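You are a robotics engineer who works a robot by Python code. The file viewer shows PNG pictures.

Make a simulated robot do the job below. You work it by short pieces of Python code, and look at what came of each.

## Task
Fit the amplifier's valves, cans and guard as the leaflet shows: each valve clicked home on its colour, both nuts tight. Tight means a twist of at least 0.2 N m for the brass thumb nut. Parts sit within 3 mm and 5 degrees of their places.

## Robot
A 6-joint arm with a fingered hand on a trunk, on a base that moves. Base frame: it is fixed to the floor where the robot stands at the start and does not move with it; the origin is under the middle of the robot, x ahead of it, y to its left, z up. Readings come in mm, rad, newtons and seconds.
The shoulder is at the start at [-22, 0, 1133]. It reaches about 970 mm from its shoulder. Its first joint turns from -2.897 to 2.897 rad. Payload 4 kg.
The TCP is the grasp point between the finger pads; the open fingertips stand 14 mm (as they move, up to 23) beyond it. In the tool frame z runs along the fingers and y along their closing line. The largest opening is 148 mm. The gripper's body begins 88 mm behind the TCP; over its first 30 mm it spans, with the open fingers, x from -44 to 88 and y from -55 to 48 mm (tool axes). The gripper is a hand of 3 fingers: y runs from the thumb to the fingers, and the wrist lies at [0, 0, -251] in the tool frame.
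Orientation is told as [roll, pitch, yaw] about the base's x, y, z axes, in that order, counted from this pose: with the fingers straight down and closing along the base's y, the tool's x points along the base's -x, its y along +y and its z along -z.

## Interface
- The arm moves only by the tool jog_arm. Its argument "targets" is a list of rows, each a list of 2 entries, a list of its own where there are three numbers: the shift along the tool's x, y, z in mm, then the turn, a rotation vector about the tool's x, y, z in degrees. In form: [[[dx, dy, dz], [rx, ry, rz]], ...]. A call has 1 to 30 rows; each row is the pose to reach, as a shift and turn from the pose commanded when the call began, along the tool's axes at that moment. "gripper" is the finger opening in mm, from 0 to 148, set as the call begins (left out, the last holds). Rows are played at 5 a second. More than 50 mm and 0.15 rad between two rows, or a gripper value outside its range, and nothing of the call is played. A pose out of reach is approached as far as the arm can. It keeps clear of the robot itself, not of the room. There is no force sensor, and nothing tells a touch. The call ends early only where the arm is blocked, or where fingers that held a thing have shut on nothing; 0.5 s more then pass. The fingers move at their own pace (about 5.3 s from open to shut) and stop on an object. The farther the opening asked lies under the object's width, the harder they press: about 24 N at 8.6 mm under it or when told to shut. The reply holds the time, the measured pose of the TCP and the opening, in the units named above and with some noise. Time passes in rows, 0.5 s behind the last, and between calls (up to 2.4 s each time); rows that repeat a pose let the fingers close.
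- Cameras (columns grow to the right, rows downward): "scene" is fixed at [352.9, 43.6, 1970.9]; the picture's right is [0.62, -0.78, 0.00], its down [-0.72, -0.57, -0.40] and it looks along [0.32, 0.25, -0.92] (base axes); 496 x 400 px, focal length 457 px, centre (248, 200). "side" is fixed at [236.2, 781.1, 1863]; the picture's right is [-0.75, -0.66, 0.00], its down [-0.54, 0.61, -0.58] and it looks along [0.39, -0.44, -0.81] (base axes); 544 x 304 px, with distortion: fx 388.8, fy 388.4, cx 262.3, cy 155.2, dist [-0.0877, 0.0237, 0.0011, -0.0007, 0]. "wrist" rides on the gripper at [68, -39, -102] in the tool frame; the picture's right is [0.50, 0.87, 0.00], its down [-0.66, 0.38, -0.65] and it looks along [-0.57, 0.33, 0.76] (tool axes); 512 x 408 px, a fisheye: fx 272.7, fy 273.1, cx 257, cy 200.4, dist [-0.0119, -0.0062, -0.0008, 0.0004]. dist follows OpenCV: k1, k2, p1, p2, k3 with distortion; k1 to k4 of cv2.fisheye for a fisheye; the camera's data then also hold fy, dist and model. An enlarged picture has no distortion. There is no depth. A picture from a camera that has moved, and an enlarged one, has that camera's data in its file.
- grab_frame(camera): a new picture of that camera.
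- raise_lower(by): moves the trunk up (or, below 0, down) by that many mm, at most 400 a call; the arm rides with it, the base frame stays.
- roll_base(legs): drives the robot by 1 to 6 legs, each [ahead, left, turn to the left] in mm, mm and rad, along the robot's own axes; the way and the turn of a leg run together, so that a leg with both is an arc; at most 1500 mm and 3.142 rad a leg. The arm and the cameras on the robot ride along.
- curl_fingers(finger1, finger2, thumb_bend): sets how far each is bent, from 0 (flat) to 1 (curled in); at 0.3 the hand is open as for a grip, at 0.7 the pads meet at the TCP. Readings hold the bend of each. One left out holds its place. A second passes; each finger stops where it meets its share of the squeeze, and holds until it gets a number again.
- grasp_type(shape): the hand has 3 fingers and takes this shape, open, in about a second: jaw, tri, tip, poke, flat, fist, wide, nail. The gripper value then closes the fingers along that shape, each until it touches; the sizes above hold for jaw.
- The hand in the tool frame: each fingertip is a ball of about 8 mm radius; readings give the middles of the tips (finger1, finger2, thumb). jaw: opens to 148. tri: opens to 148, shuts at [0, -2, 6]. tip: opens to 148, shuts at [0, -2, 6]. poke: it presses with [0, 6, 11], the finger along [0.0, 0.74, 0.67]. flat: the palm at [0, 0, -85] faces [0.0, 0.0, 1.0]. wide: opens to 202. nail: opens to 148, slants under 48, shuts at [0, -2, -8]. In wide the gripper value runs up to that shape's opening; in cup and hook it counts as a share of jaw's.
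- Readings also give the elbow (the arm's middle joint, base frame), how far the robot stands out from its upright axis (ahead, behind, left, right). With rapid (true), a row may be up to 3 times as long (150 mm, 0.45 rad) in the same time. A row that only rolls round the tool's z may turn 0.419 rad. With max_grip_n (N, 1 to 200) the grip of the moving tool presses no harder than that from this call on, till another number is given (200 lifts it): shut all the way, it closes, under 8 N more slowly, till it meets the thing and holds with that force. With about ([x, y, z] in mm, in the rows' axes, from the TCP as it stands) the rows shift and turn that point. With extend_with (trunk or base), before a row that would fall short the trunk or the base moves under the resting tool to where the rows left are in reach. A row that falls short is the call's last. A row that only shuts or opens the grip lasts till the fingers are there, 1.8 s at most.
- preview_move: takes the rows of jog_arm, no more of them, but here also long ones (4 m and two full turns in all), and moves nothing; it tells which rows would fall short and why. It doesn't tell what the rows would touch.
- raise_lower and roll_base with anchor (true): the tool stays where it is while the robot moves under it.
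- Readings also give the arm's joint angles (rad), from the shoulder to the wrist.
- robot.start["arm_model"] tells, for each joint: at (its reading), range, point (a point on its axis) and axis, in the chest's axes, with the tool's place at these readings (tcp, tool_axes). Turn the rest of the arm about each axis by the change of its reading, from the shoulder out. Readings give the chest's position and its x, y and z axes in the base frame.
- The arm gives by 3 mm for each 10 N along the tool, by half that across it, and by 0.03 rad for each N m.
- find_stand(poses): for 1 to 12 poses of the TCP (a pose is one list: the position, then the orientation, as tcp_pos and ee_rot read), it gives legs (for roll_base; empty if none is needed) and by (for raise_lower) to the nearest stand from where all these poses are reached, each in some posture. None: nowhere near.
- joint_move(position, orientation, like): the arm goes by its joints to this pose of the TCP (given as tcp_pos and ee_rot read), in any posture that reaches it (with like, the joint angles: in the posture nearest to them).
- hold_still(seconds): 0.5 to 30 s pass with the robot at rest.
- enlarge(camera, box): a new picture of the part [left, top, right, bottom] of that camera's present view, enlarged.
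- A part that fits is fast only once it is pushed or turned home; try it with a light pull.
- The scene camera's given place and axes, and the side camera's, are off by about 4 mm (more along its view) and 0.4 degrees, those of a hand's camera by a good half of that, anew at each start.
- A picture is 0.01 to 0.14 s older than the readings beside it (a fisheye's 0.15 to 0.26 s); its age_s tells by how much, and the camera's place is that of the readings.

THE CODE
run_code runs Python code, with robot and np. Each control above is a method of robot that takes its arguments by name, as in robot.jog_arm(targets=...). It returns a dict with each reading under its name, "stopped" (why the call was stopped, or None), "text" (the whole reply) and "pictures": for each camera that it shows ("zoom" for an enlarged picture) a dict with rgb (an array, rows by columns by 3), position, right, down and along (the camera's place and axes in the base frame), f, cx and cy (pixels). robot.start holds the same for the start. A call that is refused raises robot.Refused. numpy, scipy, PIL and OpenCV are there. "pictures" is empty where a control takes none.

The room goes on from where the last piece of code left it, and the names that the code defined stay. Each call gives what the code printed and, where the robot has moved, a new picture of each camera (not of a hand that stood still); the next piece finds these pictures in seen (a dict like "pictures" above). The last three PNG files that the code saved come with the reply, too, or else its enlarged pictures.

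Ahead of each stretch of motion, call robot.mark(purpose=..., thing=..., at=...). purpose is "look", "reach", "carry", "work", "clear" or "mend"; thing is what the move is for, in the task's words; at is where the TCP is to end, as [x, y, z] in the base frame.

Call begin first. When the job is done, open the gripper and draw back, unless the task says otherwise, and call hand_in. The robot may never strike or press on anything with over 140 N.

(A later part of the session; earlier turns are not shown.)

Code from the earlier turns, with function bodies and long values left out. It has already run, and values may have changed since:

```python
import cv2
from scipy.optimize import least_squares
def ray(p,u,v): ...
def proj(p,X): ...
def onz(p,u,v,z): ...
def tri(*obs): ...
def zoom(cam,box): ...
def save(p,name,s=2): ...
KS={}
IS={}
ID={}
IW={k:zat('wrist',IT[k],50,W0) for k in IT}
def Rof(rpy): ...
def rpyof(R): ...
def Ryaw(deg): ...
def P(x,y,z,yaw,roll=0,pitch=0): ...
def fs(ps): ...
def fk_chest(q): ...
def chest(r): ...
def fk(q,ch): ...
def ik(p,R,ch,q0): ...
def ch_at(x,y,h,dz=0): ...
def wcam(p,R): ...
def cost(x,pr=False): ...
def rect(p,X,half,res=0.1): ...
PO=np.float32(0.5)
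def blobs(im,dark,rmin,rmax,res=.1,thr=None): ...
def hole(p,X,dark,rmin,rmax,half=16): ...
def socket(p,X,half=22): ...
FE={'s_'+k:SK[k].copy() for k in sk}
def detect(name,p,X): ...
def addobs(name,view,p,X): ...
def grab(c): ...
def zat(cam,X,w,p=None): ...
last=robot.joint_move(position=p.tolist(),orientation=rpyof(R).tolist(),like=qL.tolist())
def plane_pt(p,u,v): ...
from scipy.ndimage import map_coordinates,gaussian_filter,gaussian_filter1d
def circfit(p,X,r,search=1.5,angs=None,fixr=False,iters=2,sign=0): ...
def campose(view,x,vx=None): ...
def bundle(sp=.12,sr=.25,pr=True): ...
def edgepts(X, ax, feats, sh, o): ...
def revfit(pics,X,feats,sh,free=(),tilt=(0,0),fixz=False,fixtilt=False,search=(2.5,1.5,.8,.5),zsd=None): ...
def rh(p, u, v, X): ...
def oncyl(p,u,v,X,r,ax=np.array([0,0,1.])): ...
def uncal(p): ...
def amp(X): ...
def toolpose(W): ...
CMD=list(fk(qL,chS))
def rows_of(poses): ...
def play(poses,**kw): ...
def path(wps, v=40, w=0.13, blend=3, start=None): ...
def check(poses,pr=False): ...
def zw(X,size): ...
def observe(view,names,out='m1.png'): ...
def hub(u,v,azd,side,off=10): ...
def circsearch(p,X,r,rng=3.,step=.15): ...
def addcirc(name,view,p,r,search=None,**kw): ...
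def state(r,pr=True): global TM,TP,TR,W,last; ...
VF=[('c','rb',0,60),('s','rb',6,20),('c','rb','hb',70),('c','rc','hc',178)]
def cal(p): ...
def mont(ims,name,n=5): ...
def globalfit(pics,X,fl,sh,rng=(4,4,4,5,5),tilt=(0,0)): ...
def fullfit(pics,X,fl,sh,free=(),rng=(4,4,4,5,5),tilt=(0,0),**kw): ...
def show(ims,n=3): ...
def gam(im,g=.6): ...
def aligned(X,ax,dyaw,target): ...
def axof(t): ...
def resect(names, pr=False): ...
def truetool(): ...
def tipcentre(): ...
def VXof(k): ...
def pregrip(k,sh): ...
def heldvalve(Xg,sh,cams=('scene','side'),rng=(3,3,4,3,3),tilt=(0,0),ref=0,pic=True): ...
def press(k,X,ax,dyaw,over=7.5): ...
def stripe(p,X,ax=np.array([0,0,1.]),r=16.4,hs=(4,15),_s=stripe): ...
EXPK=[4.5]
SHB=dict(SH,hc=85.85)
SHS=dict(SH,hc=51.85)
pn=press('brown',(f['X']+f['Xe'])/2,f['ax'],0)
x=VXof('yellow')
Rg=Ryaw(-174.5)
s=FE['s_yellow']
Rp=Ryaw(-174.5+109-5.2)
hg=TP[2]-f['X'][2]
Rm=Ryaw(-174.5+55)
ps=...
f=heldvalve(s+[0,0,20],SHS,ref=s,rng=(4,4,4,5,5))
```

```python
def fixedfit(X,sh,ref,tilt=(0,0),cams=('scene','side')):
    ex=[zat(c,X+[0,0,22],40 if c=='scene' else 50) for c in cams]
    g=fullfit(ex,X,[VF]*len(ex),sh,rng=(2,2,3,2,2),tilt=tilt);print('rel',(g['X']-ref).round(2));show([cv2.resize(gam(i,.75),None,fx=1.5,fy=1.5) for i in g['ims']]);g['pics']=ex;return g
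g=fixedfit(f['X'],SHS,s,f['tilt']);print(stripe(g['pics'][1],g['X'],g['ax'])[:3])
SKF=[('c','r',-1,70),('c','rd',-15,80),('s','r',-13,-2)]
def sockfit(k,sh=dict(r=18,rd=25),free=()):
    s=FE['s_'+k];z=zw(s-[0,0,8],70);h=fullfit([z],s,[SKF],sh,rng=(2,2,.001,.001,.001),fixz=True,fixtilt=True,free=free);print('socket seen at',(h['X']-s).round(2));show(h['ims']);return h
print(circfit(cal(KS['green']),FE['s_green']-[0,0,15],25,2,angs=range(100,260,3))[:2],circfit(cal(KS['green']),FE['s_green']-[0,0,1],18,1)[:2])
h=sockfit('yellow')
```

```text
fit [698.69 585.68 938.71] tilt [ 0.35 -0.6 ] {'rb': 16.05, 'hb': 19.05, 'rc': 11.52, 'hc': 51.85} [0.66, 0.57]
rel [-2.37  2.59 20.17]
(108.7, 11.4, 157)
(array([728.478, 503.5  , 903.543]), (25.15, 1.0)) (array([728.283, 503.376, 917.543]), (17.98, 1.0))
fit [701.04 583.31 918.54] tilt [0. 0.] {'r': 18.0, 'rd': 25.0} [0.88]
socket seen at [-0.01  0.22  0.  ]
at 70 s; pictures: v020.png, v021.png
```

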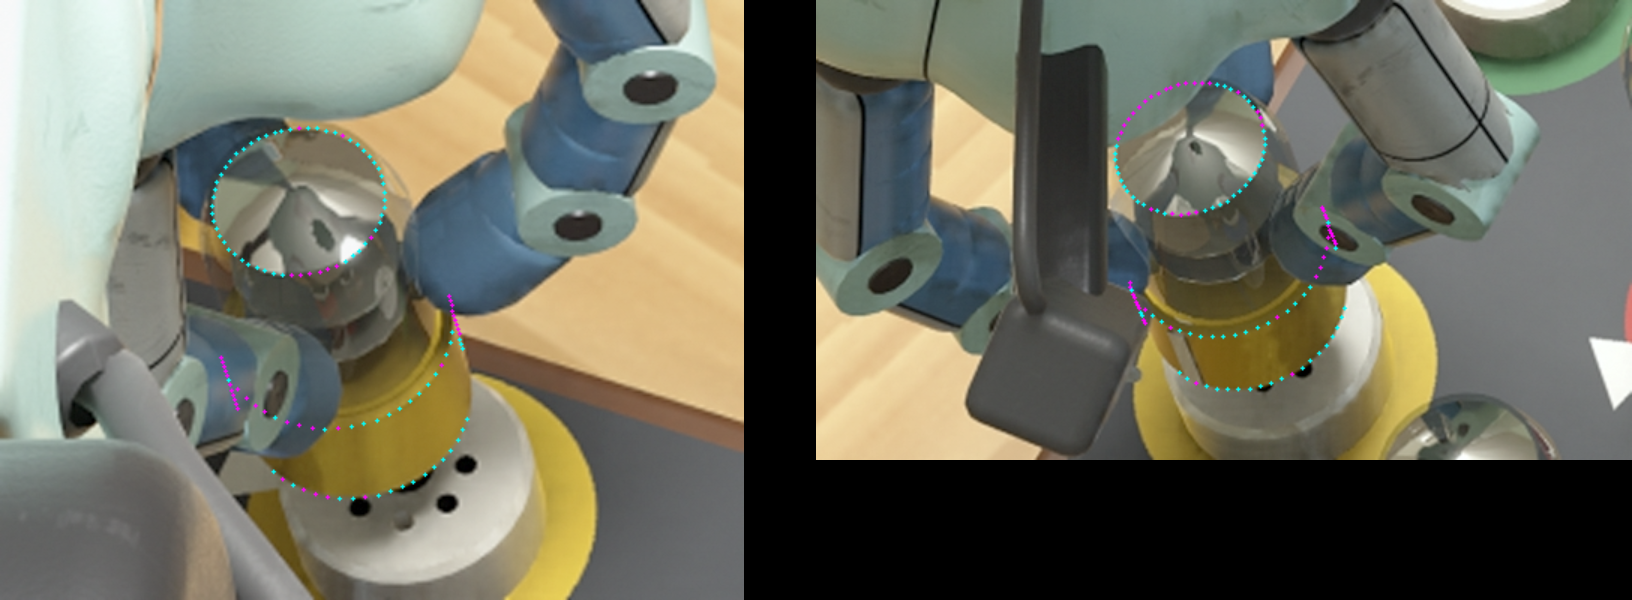

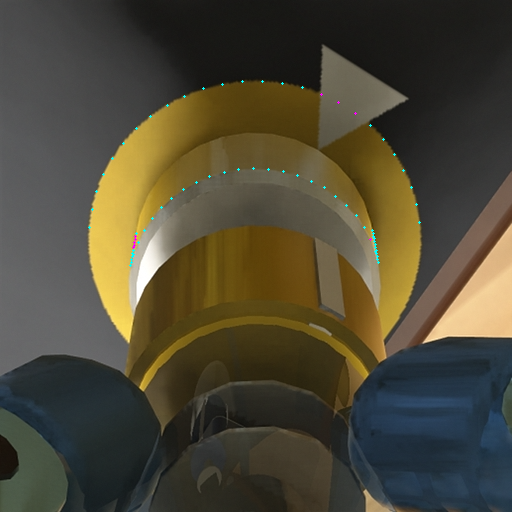

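```python
RS=['s_green','capi_red','capi_blue','capi_brown']
def press(k,X,ax,dyaw,over=7.5):
    s=FE['s_'+k];p1,R1=aligned(X,ax,dyaw,s+[0,0,17.]);pn=p1-[0,0,15.7]
    robot.mark(purpose='work',thing=k+' valve',at=pn.round().tolist())
    play(path([(p1,R1,2.5),(pn-[0,0,over],R1)],v=4,blend=1));return pn
pn=press('yellow',s+[-2.3,2.35,20],axof((.36,-.5)),.5)
resect(RS)
f=heldvalve(s+[0,0,4],SHS,ref=s,rng=(2,2,6,3,3));print('true-cmd',truetool()[0]-CMD[0])
if (f['X']-s)[2]<1.6 and min(f['q'])>.5:
    play(path([(pn+[0,0,1.0],None)],v=5,blend=1))
    resect(RS)
    f=heldvalve(s+[0,0,1],SHS,ref=s,rng=(1,1,3,2,2));print('true-cmd',truetool()[0]-CMD[0])
```

```text
t 72.6 cmd [703.12 581.11 952.5 ] [  0.17  -0.59 -70.2 ] | off cam [ 0.4 -0.2  6.9] [ 0.14 -0.05 -0.05] read [-1.1 -0.5  6.2] [ 0.05 -0.1   0.01] 
   w 26.9 [[19.5, 10.5, 3.7], [-15.0, 7.7, 6.0], [0.1, -19.7, 5.0]] q [-0.726, 0.721, 0.0, 1.323, -0.108, 1.007, 0.44] stop None
resect [('s_green', 0.02), ('capi_blue', 0.02)] [-0.41 -2.01 -0.37  0.45 -0.8   0.36]
fit [700.28 584.12 919.26] tilt [ 1.37 -1.52] {'rb': 16.05, 'hb': 19.05, 'rc': 11.52, 'hc': 51.85} [0.34, 0.76]
stripe (110.3, 10.8, 141) wrist rel [-0.78  1.03  0.72]
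fit [700.86 584.08 919.26] tilt [ 1.37 -1.52] {'rb': 16.05, 'hb': 19.05, 'rc': 11.52, 'hc': 51.85} [0.4, 0.33]
fixed cams rel [-0.2   0.99  0.72]
true-cmd [-1.341  0.557  5.772]
at 73 s; pictures: scene, wrist, side, v022.png
```

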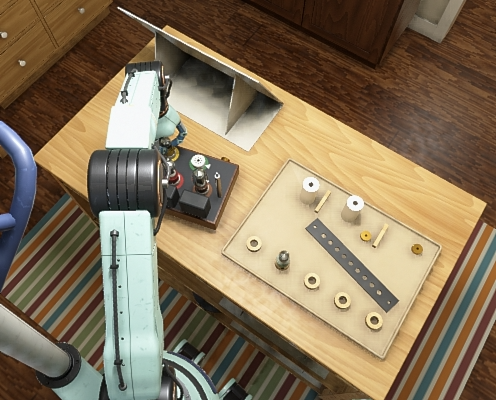

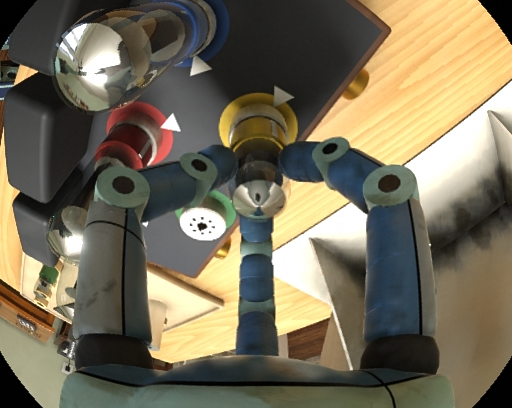

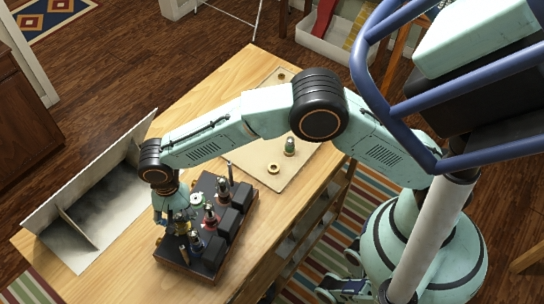

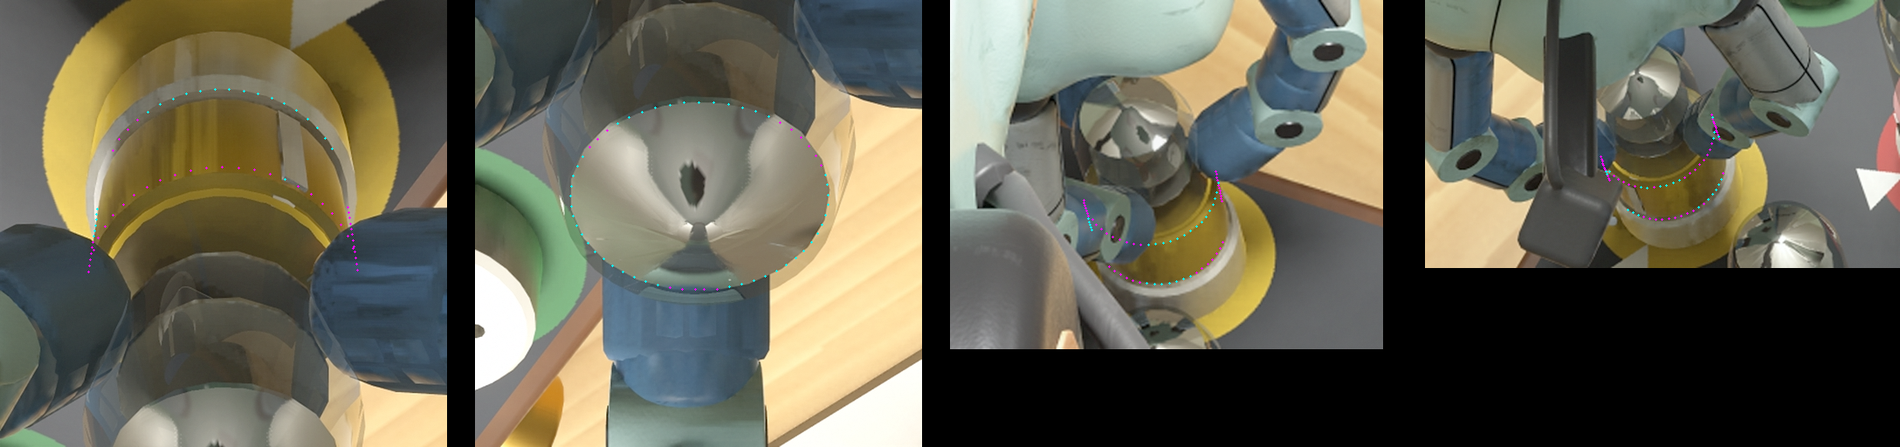

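```python
g=fixedfit(s+[0,0,1],SHS,s)
if (g['X']-s)[2]<1.8:
    play(path([(pn+[0,0,1.0],None)],v=5,blend=1))
    resect(RS);g=fixedfit(s+[0,0,1],SHS,s);print('true-cmd',truetool()[0]-CMD[0])
```

```text
fit [701.   583.3  919.69] tilt [ 0.   -0.23] {'rb': 16.05, 'hb': 19.05, 'rc': 11.52, 'hc': 51.85} [0.65, 0.56]
rel [-0.05  0.21  1.15]
t 73.7 cmd [703.12 581.11 961.  ] [  0.17  -0.59 -70.2 ] | off cam [ 0.2 -0.2 -2. ] [-0.03  0.06  0.05] read [-0.2 -0.8 -0.9] [-0.06  0.04 -0.04] 
   w 26.6 [[20.0, 10.1, 5.4], [-15.2, 9.1, 5.3], [0.1, -19.7, 5.0]] q [-0.728, 0.719, 0.0, 1.323, -0.11, 1.012, 0.442] stop None
resect [('s_green', 0.04), ('capi_blue', 0.05)] [-0.48 -1.49 -0.72 -0.36 -1.59  0.51]
fit [701.02 583.29 919.66] tilt [ 0.02 -0.19] {'rb': 16.05, 'hb': 19.05, 'rc': 11.52, 'hc': 51.85} [0.69, 0.58]
rel [-0.04  0.2   1.12]
true-cmd [-1.386  0.281 -2.431]
at 74 s; pictures: scene, wrist, side, v023.png, v024.png
```

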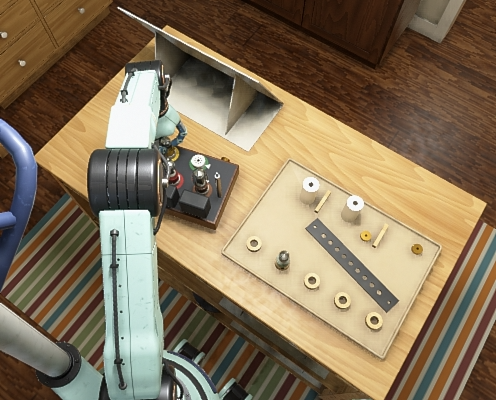

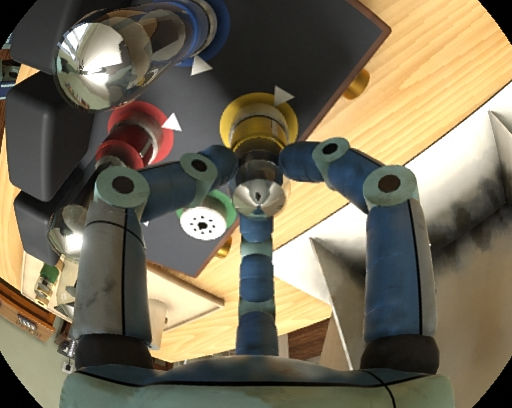

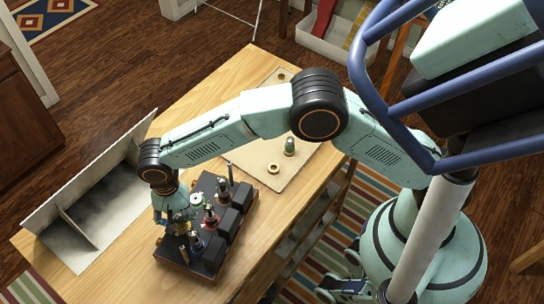

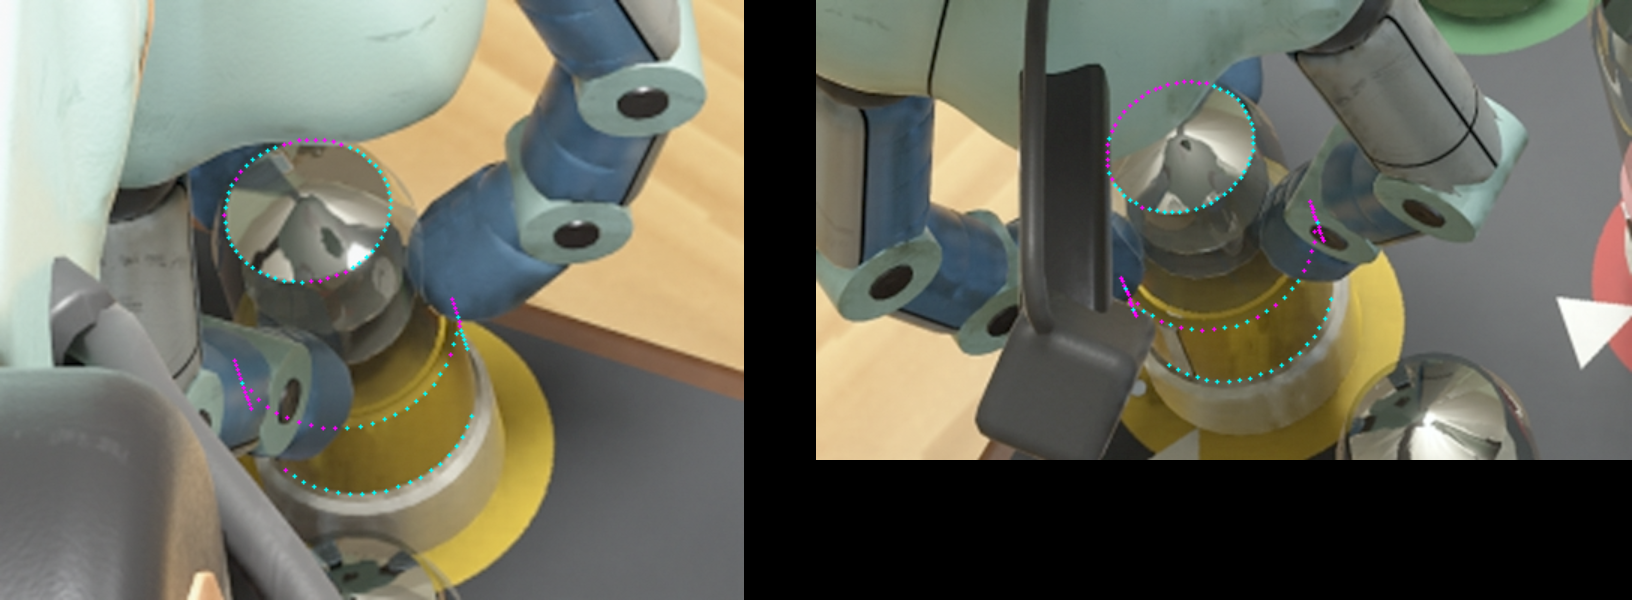

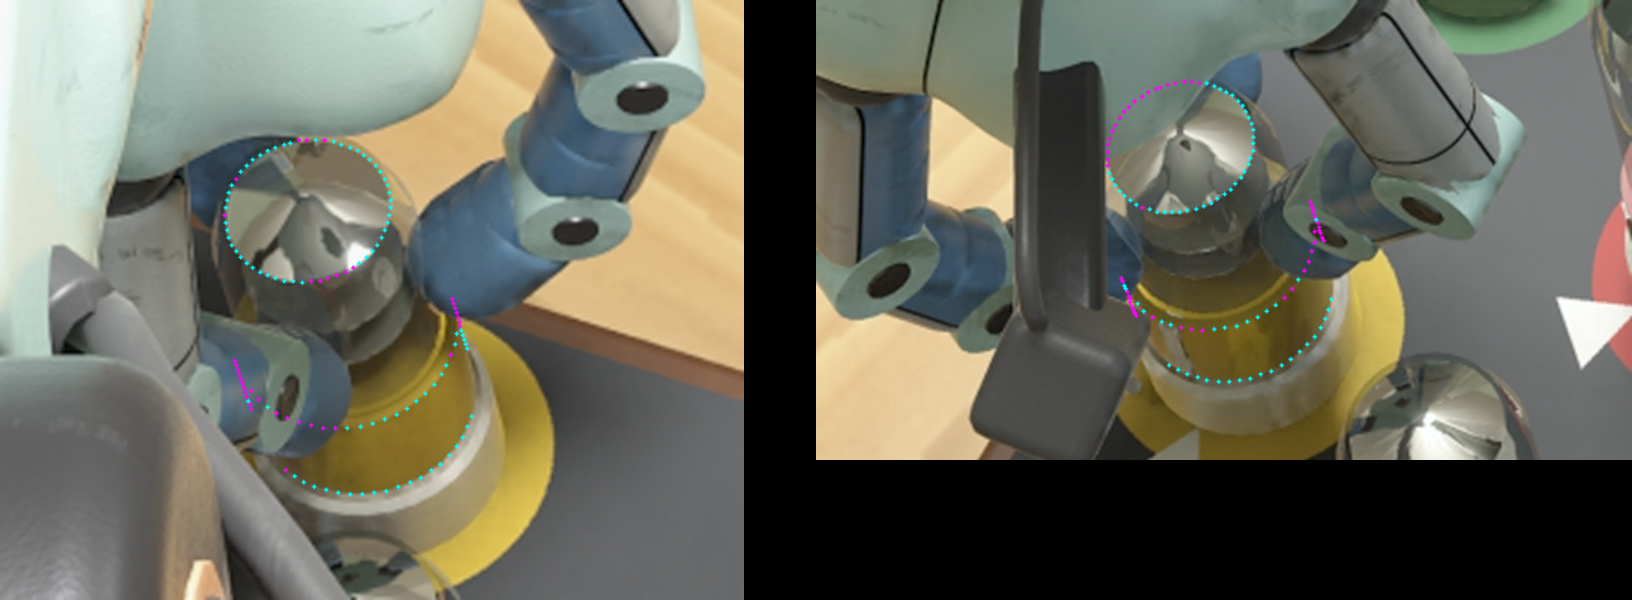

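```python
def micaphase(X,ax,h,r,N=None,half=75):
    p=cal(zw(X+ax*h,30));Xc=X+ax*h;d=p['position']-Xc;a0=np.degrees(np.arctan2(d[1],d[0]));angs=np.radians(a0+np.arange(-half,half,.5))
    img=np.sqrt(p['rgb'].astype(float));dirs=np.stack([np.cos(angs),np.sin(angs),0*angs],1);dirs-=np.outer(dirs@ax,ax)
    rs=np.arange(r-.6,r+.6,.02);uv=proj(p,(Xc+dirs[:,None]*rs[None,:,None]).reshape(-1,3))-PO
    pr=np.stack([map_coordinates(img[...,c],[uv[:,1],uv[:,0]],order=1) for c in range(3)],1).reshape(len(angs),len(rs),3)
    g=np.linalg.norm(gaussian_filter1d(gaussian_filter1d(pr,1.5,axis=0),3,axis=1,order=1),axis=2);e=rs[g.argmax(1)];out={}
    for n in([N] if N else(12,14,16,18,20,24)):
        def fr(x): return e-(x[0]*np.cos(np.pi/n)/np.cos((angs-x[3])%(2*np.pi/n)-np.pi/n)+x[1]*np.cos(angs)+x[2]*np.sin(angs))
        b=min((least_squares(fr,[r,0,0,ph],loss='cauchy',f_scale=.04) for ph in np.linspace(0,2*np.pi/n,5)[:-1]),key=lambda s:s.cost)
        out[n]=(round(float(np.degrees(b.x[3])%(360/n)),2),round(float(np.median(abs(b.fun))),3),b.x[:3].round(2))
    return out,gam(rect(p,Xc,14,.05)[0])
zb=zw(s+[0,0,30],50);zc=zw(s+[0,0,53],38)
h=fullfit([zb,zc],s+[0,0,1],[[VF[2]],VF[3:]],SHS,rng=(1,1,1,.01,.01),fixtilt=True)
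sc_=[]
for hh in np.arange(22,46,.5):
    X_,e,_=circfit(cal(zb),h['X']+[0,0,hh],11.3,.5,angs=range(80,200,3),fixr=True,iters=1);sc_.append((hh,e[1],round(float(np.linalg.norm(X_[:2]-h['X'][:2])),2)))
print([x for x in sc_ if x[1]>.7]);show([gam(zb['rgb'])])
```

```text
fit [701.35 582.68 918.78] tilt [ 0.01 -0.01] {'rb': 16.05, 'hb': 19.05, 'rc': 11.52, 'hc': 51.85} [0.74, 0.81]
[(np.float64(27.0), 0.82, 0.48), (np.float64(27.5), 0.93, 0.31), (np.float64(28.0), 0.88, 0.04), (np.float64(28.5), 0.85, 0.26), (np.float64(29.5), 0.88, 0.35), (np.float64(36.5), 0.8, 0.37), (np.float64(37.0), 0.72, 0.08), (np.float64(37.5), 0.78, 0.24), (np.float64(38.5), 0.8, 0.32)]
at 74 s; pictures: v025.png
```

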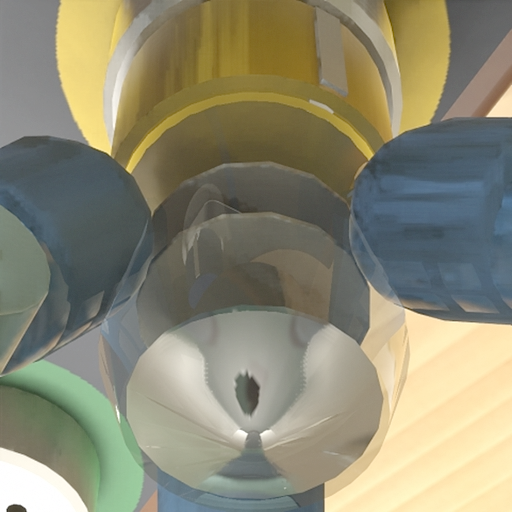

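```python
Zv=np.array([0,0,1.])
for hh in(28,37): print(hh,micaphase(h['X'],Zv,hh,11.3,half=60)[0])
print('base',micaphase(h['X'],Zv,19.05,16.05,half=45)[0])
EXPK[0]=4.5
robot.mark(purpose='clear',thing='yellow valve',at=[702,582,1060])
play([(CMD[0]+[-1,1,-1.5],CMD[1])]*2,gripper=46)
x=VXof('green');Rg=Ryaw(-116)
ps=path([([*CMD[0][:2],1000],None,25),([*CMD[0][:2],1075],None),([x[0]+10,x[1]+110,1070],Rg),([*x[:2],1010],None),([*x[:2],965],None),([*x[:2],917],None,25)],v=46)
check(ps);print([p.round().tolist() for p,R in ps[:12]])
robot.mark(purpose='reach',thing='green valve',at=[*x[:2].round().tolist(),917])
play(ps)
zb=zw(x+[0,0,8],50);zc=zw(x+[0,0,52],38)
f=fullfit([zb,zc],x,[VF[:3],VF[3:]],SHS,rng=(4,4,4,.3,.3));p,R=truetool();print('valve-hand',f['X']+f['ax']*35-p);show(f['ims'])
for hh in(28,37): print(hh,micaphase(f['X'],f['ax'],hh,11.3,half=60)[0])
```

```text
28 {12: (16.45, 0.076, array([11.3 , -0.17,  0.25])), 14: (1.11, 0.05, array([11.62,  0.08, -0.12])), 16: (19.45, 0.013, array([11.54,  0.1 , -0.05])), 18: (15.39, 0.054, array([11.35, -0.02,  0.06])), 20: (17.88, 0.055, array([11.45,  0.07, -0.03])), 24: (1.54, 0.053, array([11.42,  0.09, -0.05]))}
37 {12: (18.0, 0.075, array([10.6 , -0.66,  0.68])), 14: (1.79, 0.067, array([10.82, -0.44,  0.42])), 16: (19.18, 0.018, array([11.58,  0.17, -0.11])), 18: (10.71, 0.051, array([11.76,  0.32, -0.27])), 20: (8.42, 0.072, array([11.72,  0.31, -0.27])), 24: (4.52, 0.067, array([11.58,  0.23, -0.17]))}
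base {12: (20.72, 0.069, array([16.68,  0.18, -0.02])), 14: (9.44, 0.066, array([16.5 ,  0.16,  0.  ])), 16: (21.71, 0.058, array([16.31,  0.1 ,  0.07])), 18: (11.75, 0.046, array([16.42,  0.19, -0.09])), 20: (7.55, 0.043, array([16.11, -0.05,  0.05])), 24: (11.13, 0.033, array([16.18,  0.06, -0.01]))}
t 74.6 cmd [702.12 582.11 959.5 ] [  0.17  -0.59 -70.2 ] | off cam [0.1 0.4 1.4] [ 0.01  0.12 -0.01] read [-0.8 -0.1 -0.1] [-0.06  0.04 -0.04] 
   w 47.2 [[26.6, 14.8, 5.0], [-25.7, 15.3, 4.8], [0.1, -29.5, 4.9]] q [-0.73, 0.719, 0.0, 1.321, -0.11, 1.012, 0.443] stop None
19 rows; joint margins [2.13 1.34 0.45 2.75 0.82 2.31]
every row is in reach
fingertips at the last pose, as now bent (base frame): [[684.0, 190.0, 912.0], [661.0, 143.0, 912.0], [632.0, 186.0, 912.0]]
[[702.0, 582.0, 964.0], [702.0, 582.0, 976.0], [702.0, 582.0, 1001.0], [702.0, 579.0, 1034.0], [700.0, 562.0, 1059.0], [697.0, 531.0, 1072.0], [692.0, 489.0, 1073.0], [687.0, 444.0, 1073.0], [682.0, 400.0, 1072.0], [677.0, 356.0, 1071.0], [672.0, 312.0, 1067.0], [668.0, 270.0, 1057.0]]
t 78.8 cmd [659.13 172.61 917.  ] [   0.    0. -116.] | off cam [-2.3 -0.   0.1] [-0.    0.17  0.02] read [-1.1  0.1 -0.2] [0.07 0.28 0.09] 
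   w 46.3 [[27.1, 15.8, 6.2], [-27.4, 14.6, 6.0], [0.4, -31.0, 6.1]] q [0.026, 0.365, 0.0, 2.121, 0.005, 0.536, 0.428] stop None
fit [657.93 171.65 875.38] tilt [ 0.02 -1.03] {'rb': 16.05, 'hb': 19.05, 'rc': 11.52, 'hc': 51.85} [0.96, 0.73]
valve-hand [ 1.148 -1.562 -6.709]
28 {12: (16.04, 0.063, array([11.71, -0.05,  0.02])), 14: (16.35, 0.047, array([11.55, -0.03,  0.06])), 16: (4.58, 0.009, array([11.63, -0.01, -0.09])), 18: (14.6, 0.045, array([11.48, -0.02,  0.04])), 20: (13.71, 0.04, array([11.59, -0.  , -0.12])), 24: (7.82, 0.034, array([11.47, -0.03, -0.03]))}
37 {12: (23.03, 0.067, array([11.71,  0.  ,  0.12])), 14: (18.35, 0.049, array([11.53, -0.02,  0.16])), 16: (4.6, 0.007, array([11.63, -0.02,  0.  ])), 18: (14.66, 0.043, array([11.48, -0.03,  0.12])), 20: (13.57, 0.041, array([11.59, -0.02, -0.03])), 24: (1.2, 0.032, array([11.48, -0.01,  0.05]))}
at 79 s; pictures: scene, wrist, side, v026.png
```

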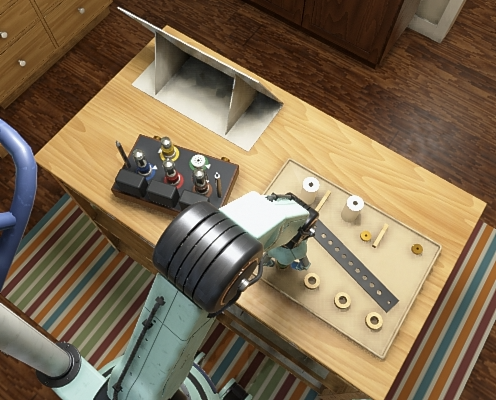

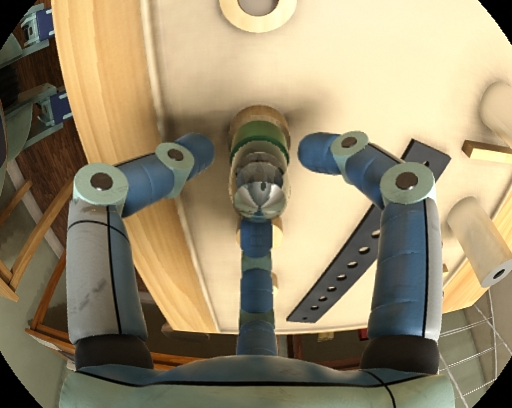

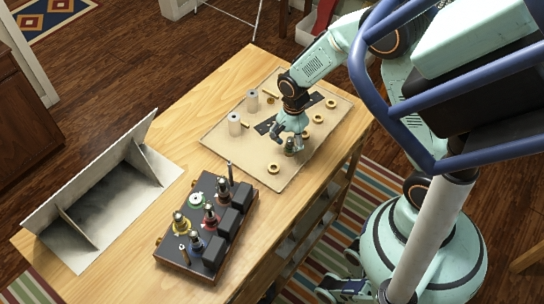

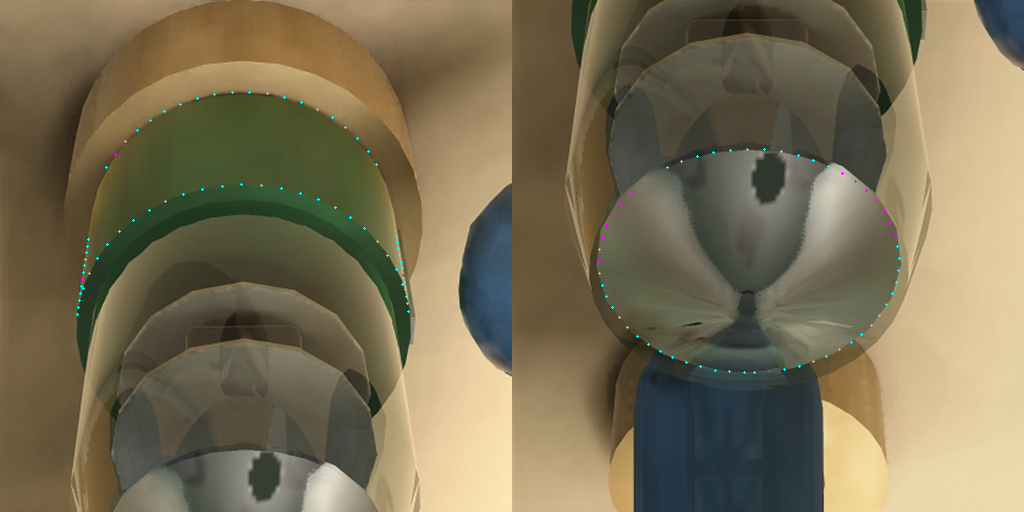

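```python
FE['capi_yellow']=FE['s_yellow']+[0,0,52.9]
play([(CMD[0]+[1.0,-1.1,0],CMD[1])]*2,gripper=0)
assert 20<last['width']<32
s=FE['s_green'];Rp=Ryaw(-116-75.6);hg=40.3
Rm=Ryaw(-116-40)
ps=path([([*CMD[0][:2],940],None,15),([*CMD[0][:2],1030],None),([690,310,1102],Rm),([s[0],s[1],1102],Rp),([s[0],s[1],s[2]+21+hg],None,30)],v=46,blend=3)
check(ps)
print('post clearance',min(np.linalg.norm(p[:2]-FE['postR'][:2]) for p,R in ps if p[2]-hg-15<1035))
robot.mark(purpose='carry',thing='green valve',at=[728,504,960])
play(ps)
RS=['capi_yellow','capi_red','capi_blue','capi_brown','postR','postL'];resect(RS,True);EXPK[0]=-60
f=heldvalve(s+[0,0,21],SHS,ref=s,rng=(4,4,4,5,5),cams=())
for hh in(28,37): print(hh,micaphase(f['X'],f['ax'],hh,11.3,N=16,half=60)[0],'want 19')
g=fixedfit(f['X'],SHS,s,f['tilt']);h=sockfit('green')
```

```text
t 79.7 cmd [660.13 171.51 917.  ] [   0.    0. -116.] | off cam [-1.   0.7 -0.5] [0.01 0.19 0.01] read [-1.8  0.1 -0.2] [0.07 0.28 0.03] 
   w 28.9 [[20.1, 12.6, 7.1], [-20.5, 12.0, 5.6], [0.5, -20.7, 6.0]] q [0.03, 0.367, 0.0, 2.117, 0.005, 0.538, 0.424] stop None
21 rows; joint margins [2.26 1.44 0.45 2.78 0.79 0.59]
every row is in reach
fingertips at the last pose, as now bent (base frame): [[746.0, 488.0, 974.0], [706.0, 496.0, 974.0], [733.0, 524.0, 974.0]]
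post clearance 105.34198744806446
t 84.3 cmd [728.48 503.64 979.84] [  0.    0.  168.4] | off cam [-0.8  1.7  0.9] [-0.12 -0.01  0.17] read [-1.1  0.7 -0. ] [-0.15 -0.15  0.11] 
   w 24.2 [[17.9, 11.3, 5.8], [-15.7, 8.6, 5.0], [0.4, -17.7, 6.1]] q [-0.597, 0.614, 0.0, 1.442, -0.086, 0.986, 2.416] stop None
resect [('capi_yellow', 0.02), ('capi_red', 0.04), ('capi_brown', 0.03)] [ 1.2  -0.08  0.41  0.11  1.05  0.3 ]
fit [727.6  503.22 940.48] tilt [ 1.57 -0.4 ] {'rb': 16.05, 'hb': 19.05, 'rc': 11.52, 'hc': 51.85} [0.66, 0.83]
stripe (-48.5, 10.6, 20) wrist rel [-0.88 -0.42 21.94]
28 {16: (20.59, 0.01, array([11.68, -0.22, -0.09]))} want 19
37 {16: (20.26, 0.013, array([11.61, -0.2 , -0.09]))} want 19
fit [728.03 503.38 940.55] tilt [ 1.41 -0.68] {'rb': 16.05, 'hb': 19.05, 'rc': 11.52, 'hc': 51.85} [0.6, 0.47]
rel [-0.44 -0.26 22.01]
fit [728.66 503.73 918.54] tilt [-0.  0.] {'r': 18.0, 'rd': 25.0} [0.97]
socket seen at [ 0.18  0.09 -0.  ]
at 84 s; pictures: scene, wrist, side, v028.png, v029.png, v030.png
```

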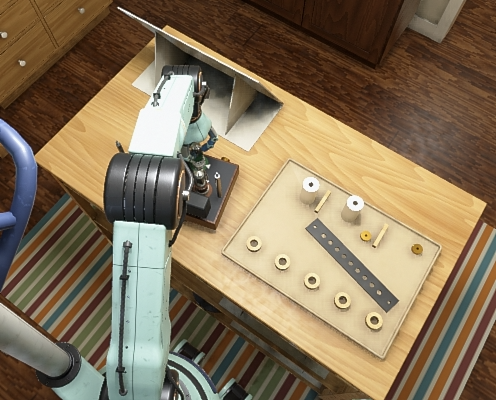

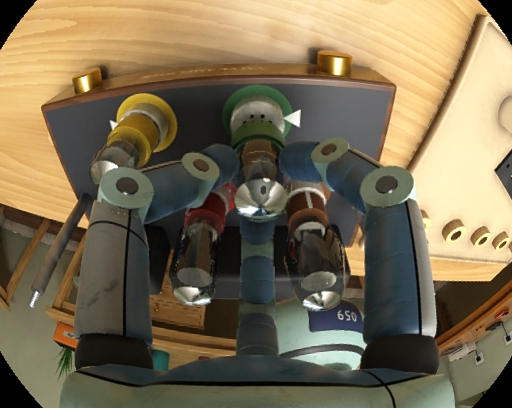

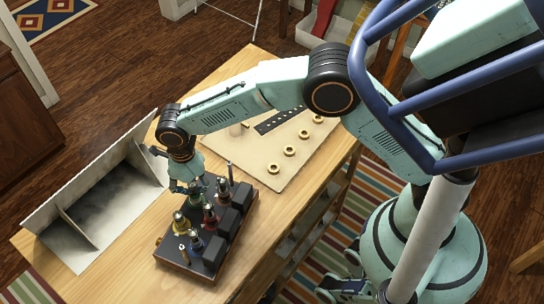

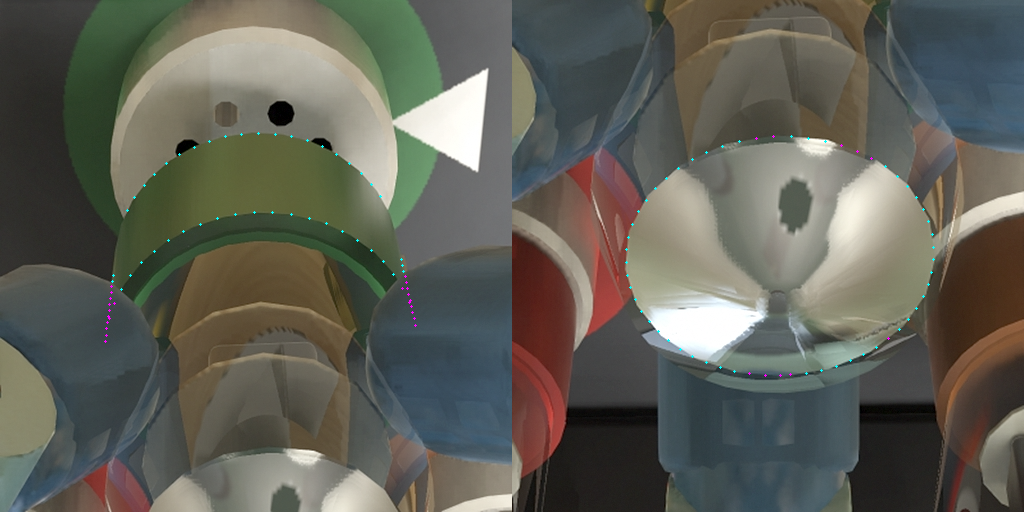

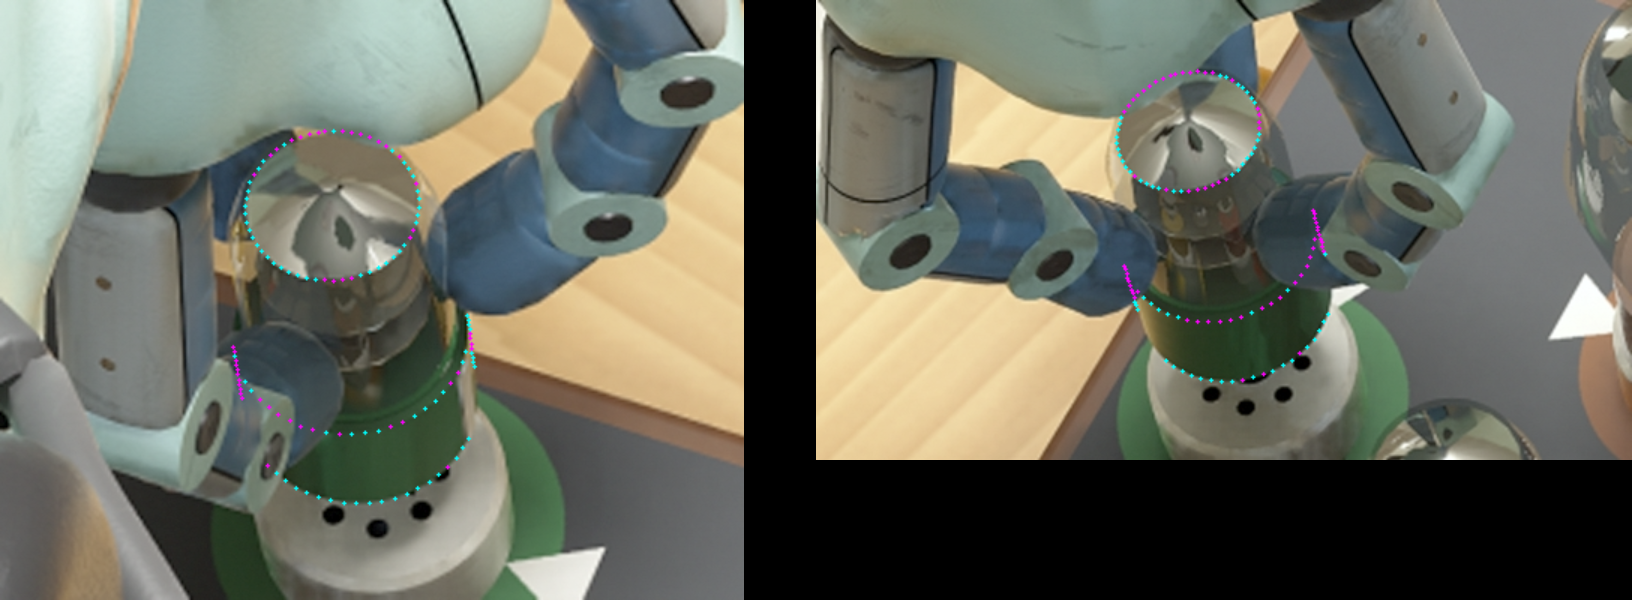

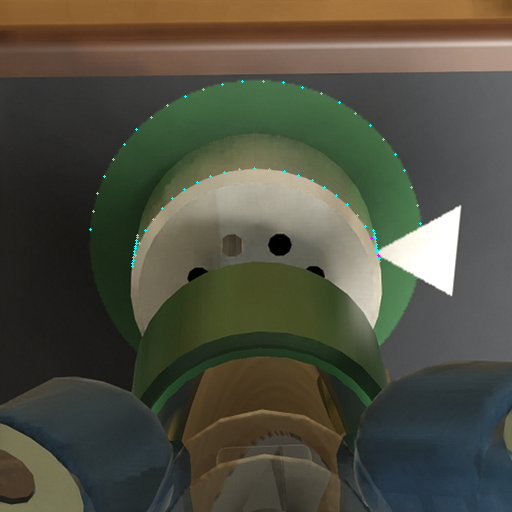

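```python
pn=press('green',s+[-.7,-.4,22],axof((1.4,-.5)),-1.3)
resect(RS);g=fixedfit(s+[0,0,2],SHS,s);print('true-cmd',truetool()[0]-CMD[0])
if (g['X']-s)[2]<1.7 and (truetool()[0]-CMD[0])[2]<8:
    play(path([(pn+[0,0,1.0],None)],v=5,blend=1))
    resect(RS);g=fixedfit(s+[0,0,1],SHS,s);print('true-cmd',truetool()[0]-CMD[0])
```

```text
t 86.6 cmd [728.23 504.39 951.64] [  0.21   1.47 167.1 ] | off cam [-0.3 -1.4  7.1] [-0.08 -0.16  0.34] read [-0.6  0.1  6.1] [ 0.05 -0.21  0.26] 
   w 25.1 [[18.4, 11.0, 5.3], [-16.2, 8.9, 4.0], [0.4, -17.8, 5.1]] q [-0.604, 0.637, 0.0, 1.47, -0.117, 0.92, 2.466] stop None
resect [('capi_red', 0.01), ('capi_brown', 0.02)] [-1.5  -0.66  0.61  0.58 -0.66  0.48]
fit [727.07 504.38 919.38] tilt [ 1.74 -0.77] {'rb': 16.05, 'hb': 19.05, 'rc': 11.52, 'hc': 51.85} [0.43, 0.47]
rel [-1.41  0.74  0.84]
true-cmd [-0.641  0.189  6.158]
t 87.7 cmd [728.23 504.39 960.14] [  0.21   1.47 167.1 ] | off cam [ 0.7  1.3 -1.1] [-0.3  -0.02  0.23] read [-0.6  0.3 -0.4] [-0.24  0.09  0.31] 
   w 25.2 [[18.4, 11.0, 5.3], [-14.8, 9.3, 5.1], [0.4, -17.8, 5.1]] q [-0.606, 0.637, 0.0, 1.464, -0.119, 0.93, 2.468] stop None
resect [('capi_brown', 0.03), ('postL', 0.03)] [ 0.16  0.2   0.18 -0.01 -0.51 -1.59]
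fit [727.06 504.43 919.4 ] tilt [ 1.77 -0.77] {'rb': 16.05, 'hb': 19.05, 'rc': 11.52, 'hc': 51.85} [0.46, 0.48]
rel [-1.42  0.79  0.86]
true-cmd [ 0.423  1.116 -1.114]
at 88 s; pictures: scene, wrist, side, v031.png, v032.png
```

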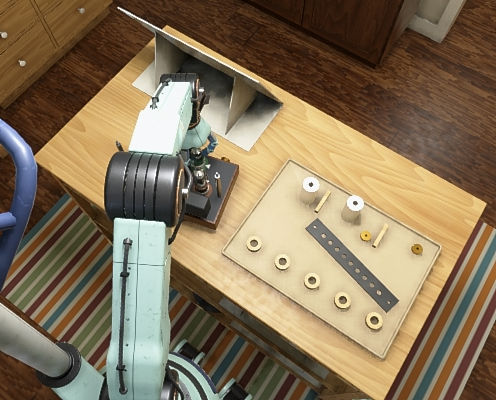

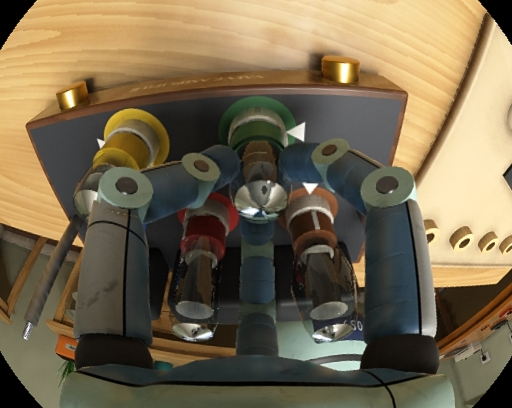

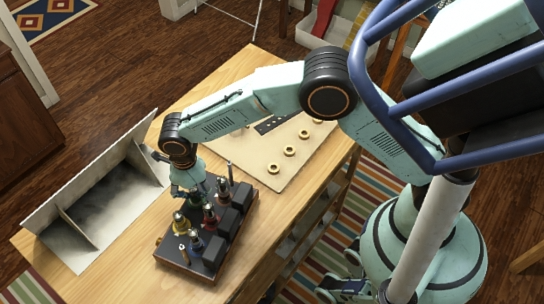

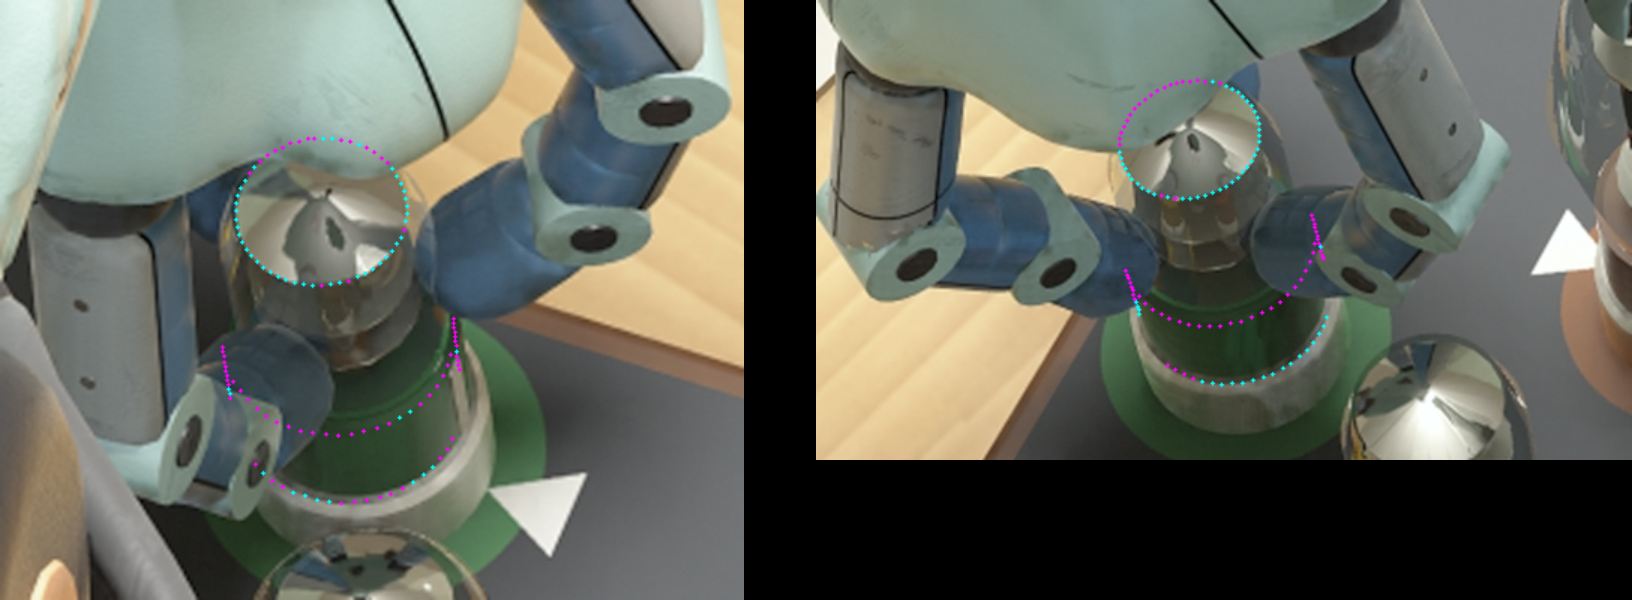

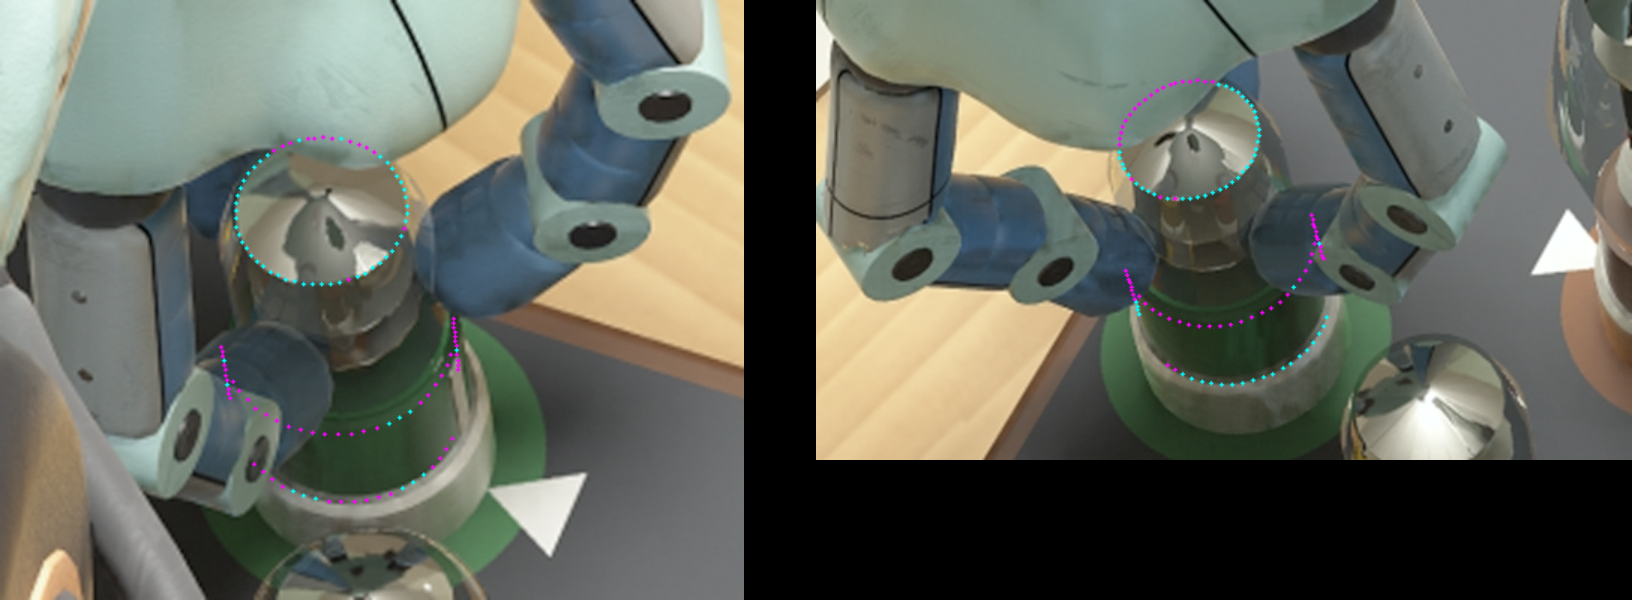

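```python
CF=[('c','r','h',178),('c','rh','h',178),('s','r',3,45),('c','r',0,70)]
c_=fullfit([IS['can2'],ID['can2'],IW['can2']],FE['can2']-[0,0,80],[CF]*3,dict(r=21,rh=6.9,h=80),rng=(.5,.5,.5,.01,.01),free=('r','rh','h'),fixtilt=True);show(c_['ims'])
robot.mark(purpose='clear',thing='green valve',at=[728,504,1040])
play([(CMD[0]+[0,0,-1.5],CMD[1])]*2,gripper=46)
x=FE['can1'];Rg=Ryaw(-191)
ps=path([([*CMD[0][:2],1000],None,25),([*CMD[0][:2],1055],None),([x[0]-25,x[1]+60,1050],Rg),([*x[:2],1010],None),([*x[:2],975],None),([*x[:2],929],None,25)],v=46)
check(ps);print([p.round().tolist() for p,R in ps])
robot.mark(purpose='reach',thing='can',at=[*x[:2].round().tolist(),929])
play(ps,gripper=62)
SC=dict(r=round(c_['sh']['r'],2),rh=6.95,h=80)
def heldcan(Xg,ref,rng=(4,4,4,3,3),cams=()):
    zb=zw(Xg+[0,0,15],70);zc=zw(Xg+[0,0,80],58);ex=[zat(c,Xg+[0,0,30],50 if c=='scene' else 64) for c in cams]
    f=fullfit([zb,zc],Xg,[CF[2:],CF[:2]],SC,rng=rng);print('wrist rel',(f['X']-ref).round(2));ims=f['ims']
    if ex:
        g=fullfit(ex,f['X'],[CF]*len(ex),SC,rng=(1.5,1.5,1.5,1,1),tilt=f['tilt']);f['g']=g;ims=ims+g['ims'];print('fixed rel',(g['X']-ref).round(2))
    show(ims,4);return f
f=heldcan(x-[0,0,80],x-[0,0,80],rng=(4,4,4,.3,.3));p,R=truetool();d=f['X']+f['ax']*64-p;print('can-hand',d)
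```

```text
fit [871.99 113.86 859.11] tilt [ 0. -0.] {'r': 20.45, 'rh': 6.86, 'h': 79.9} [0.95, 0.92, 0.91]
t 88.6 cmd [728.23 504.39 958.64] [  0.21   1.47 167.1 ] | off cam [1.9 0.5 0.1] [-0.11  0.08  0.17] read [0.7 0.2 0.3] [-0.29  0.11  0.25] 
   w 47.1 [[27.0, 14.7, 6.5], [-26.3, 15.5, 4.3], [-0.1, -31.8, 6.4]] q [-0.602, 0.639, 0.0, 1.466, -0.119, 0.927, 2.466] stop None
16 rows; joint margins [2.25 1.34 1.1  2.75 0.88 0.53]
every row is in reach
fingertips at the last pose, as now bent (base frame): [[868.0, 209.0, 923.0], [817.0, 218.0, 924.0], [851.0, 259.0, 923.0]]
[[728.0, 504.0, 963.0], [728.0, 504.0, 974.0], [728.0, 504.0, 998.0], [731.0, 497.0, 1025.0], [739.0, 478.0, 1044.0], [753.0, 447.0, 1053.0], [770.0, 407.0, 1053.0], [787.0, 367.0, 1052.0], [804.0, 327.0, 1049.0], [820.0, 289.0, 1040.0], [834.0, 257.0, 1022.0], [842.0, 238.0, 995.0], [845.0, 229.0, 967.0], [846.0, 228.0, 945.0], [846.0, 228.0, 933.0], [846.0, 228.0, 929.0]]
t 92.2 cmd [845.55 228.49 929.  ] [  0.   0. 169.] | off cam [0.2 0.1 1.7] [-0.12 -0.23 -0.24] read [-0.5  0.2  0.1] [ 0.02 -0.18 -0.21] 
   w 62.9 [[33.9, 18.7, 5.9], [-32.7, 20.3, 5.5], [-0.3, -39.3, 5.8]] q [-0.075, 0.716, 0.0, 1.368, -0.014, 0.93, 1.852] stop None
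fit [840.42 219.49 855.86] tilt [2.82 2.06] {'r': 20.45, 'rh': 6.95, 'h': 80.0} [0.04, 0.06]
wrist rel [-5.14 -9.01 -3.18]
can-hand [ -2.199  -6.79  -10.92 ]
at 92 s; pictures: scene, wrist, side, v033.png, v034.png
```

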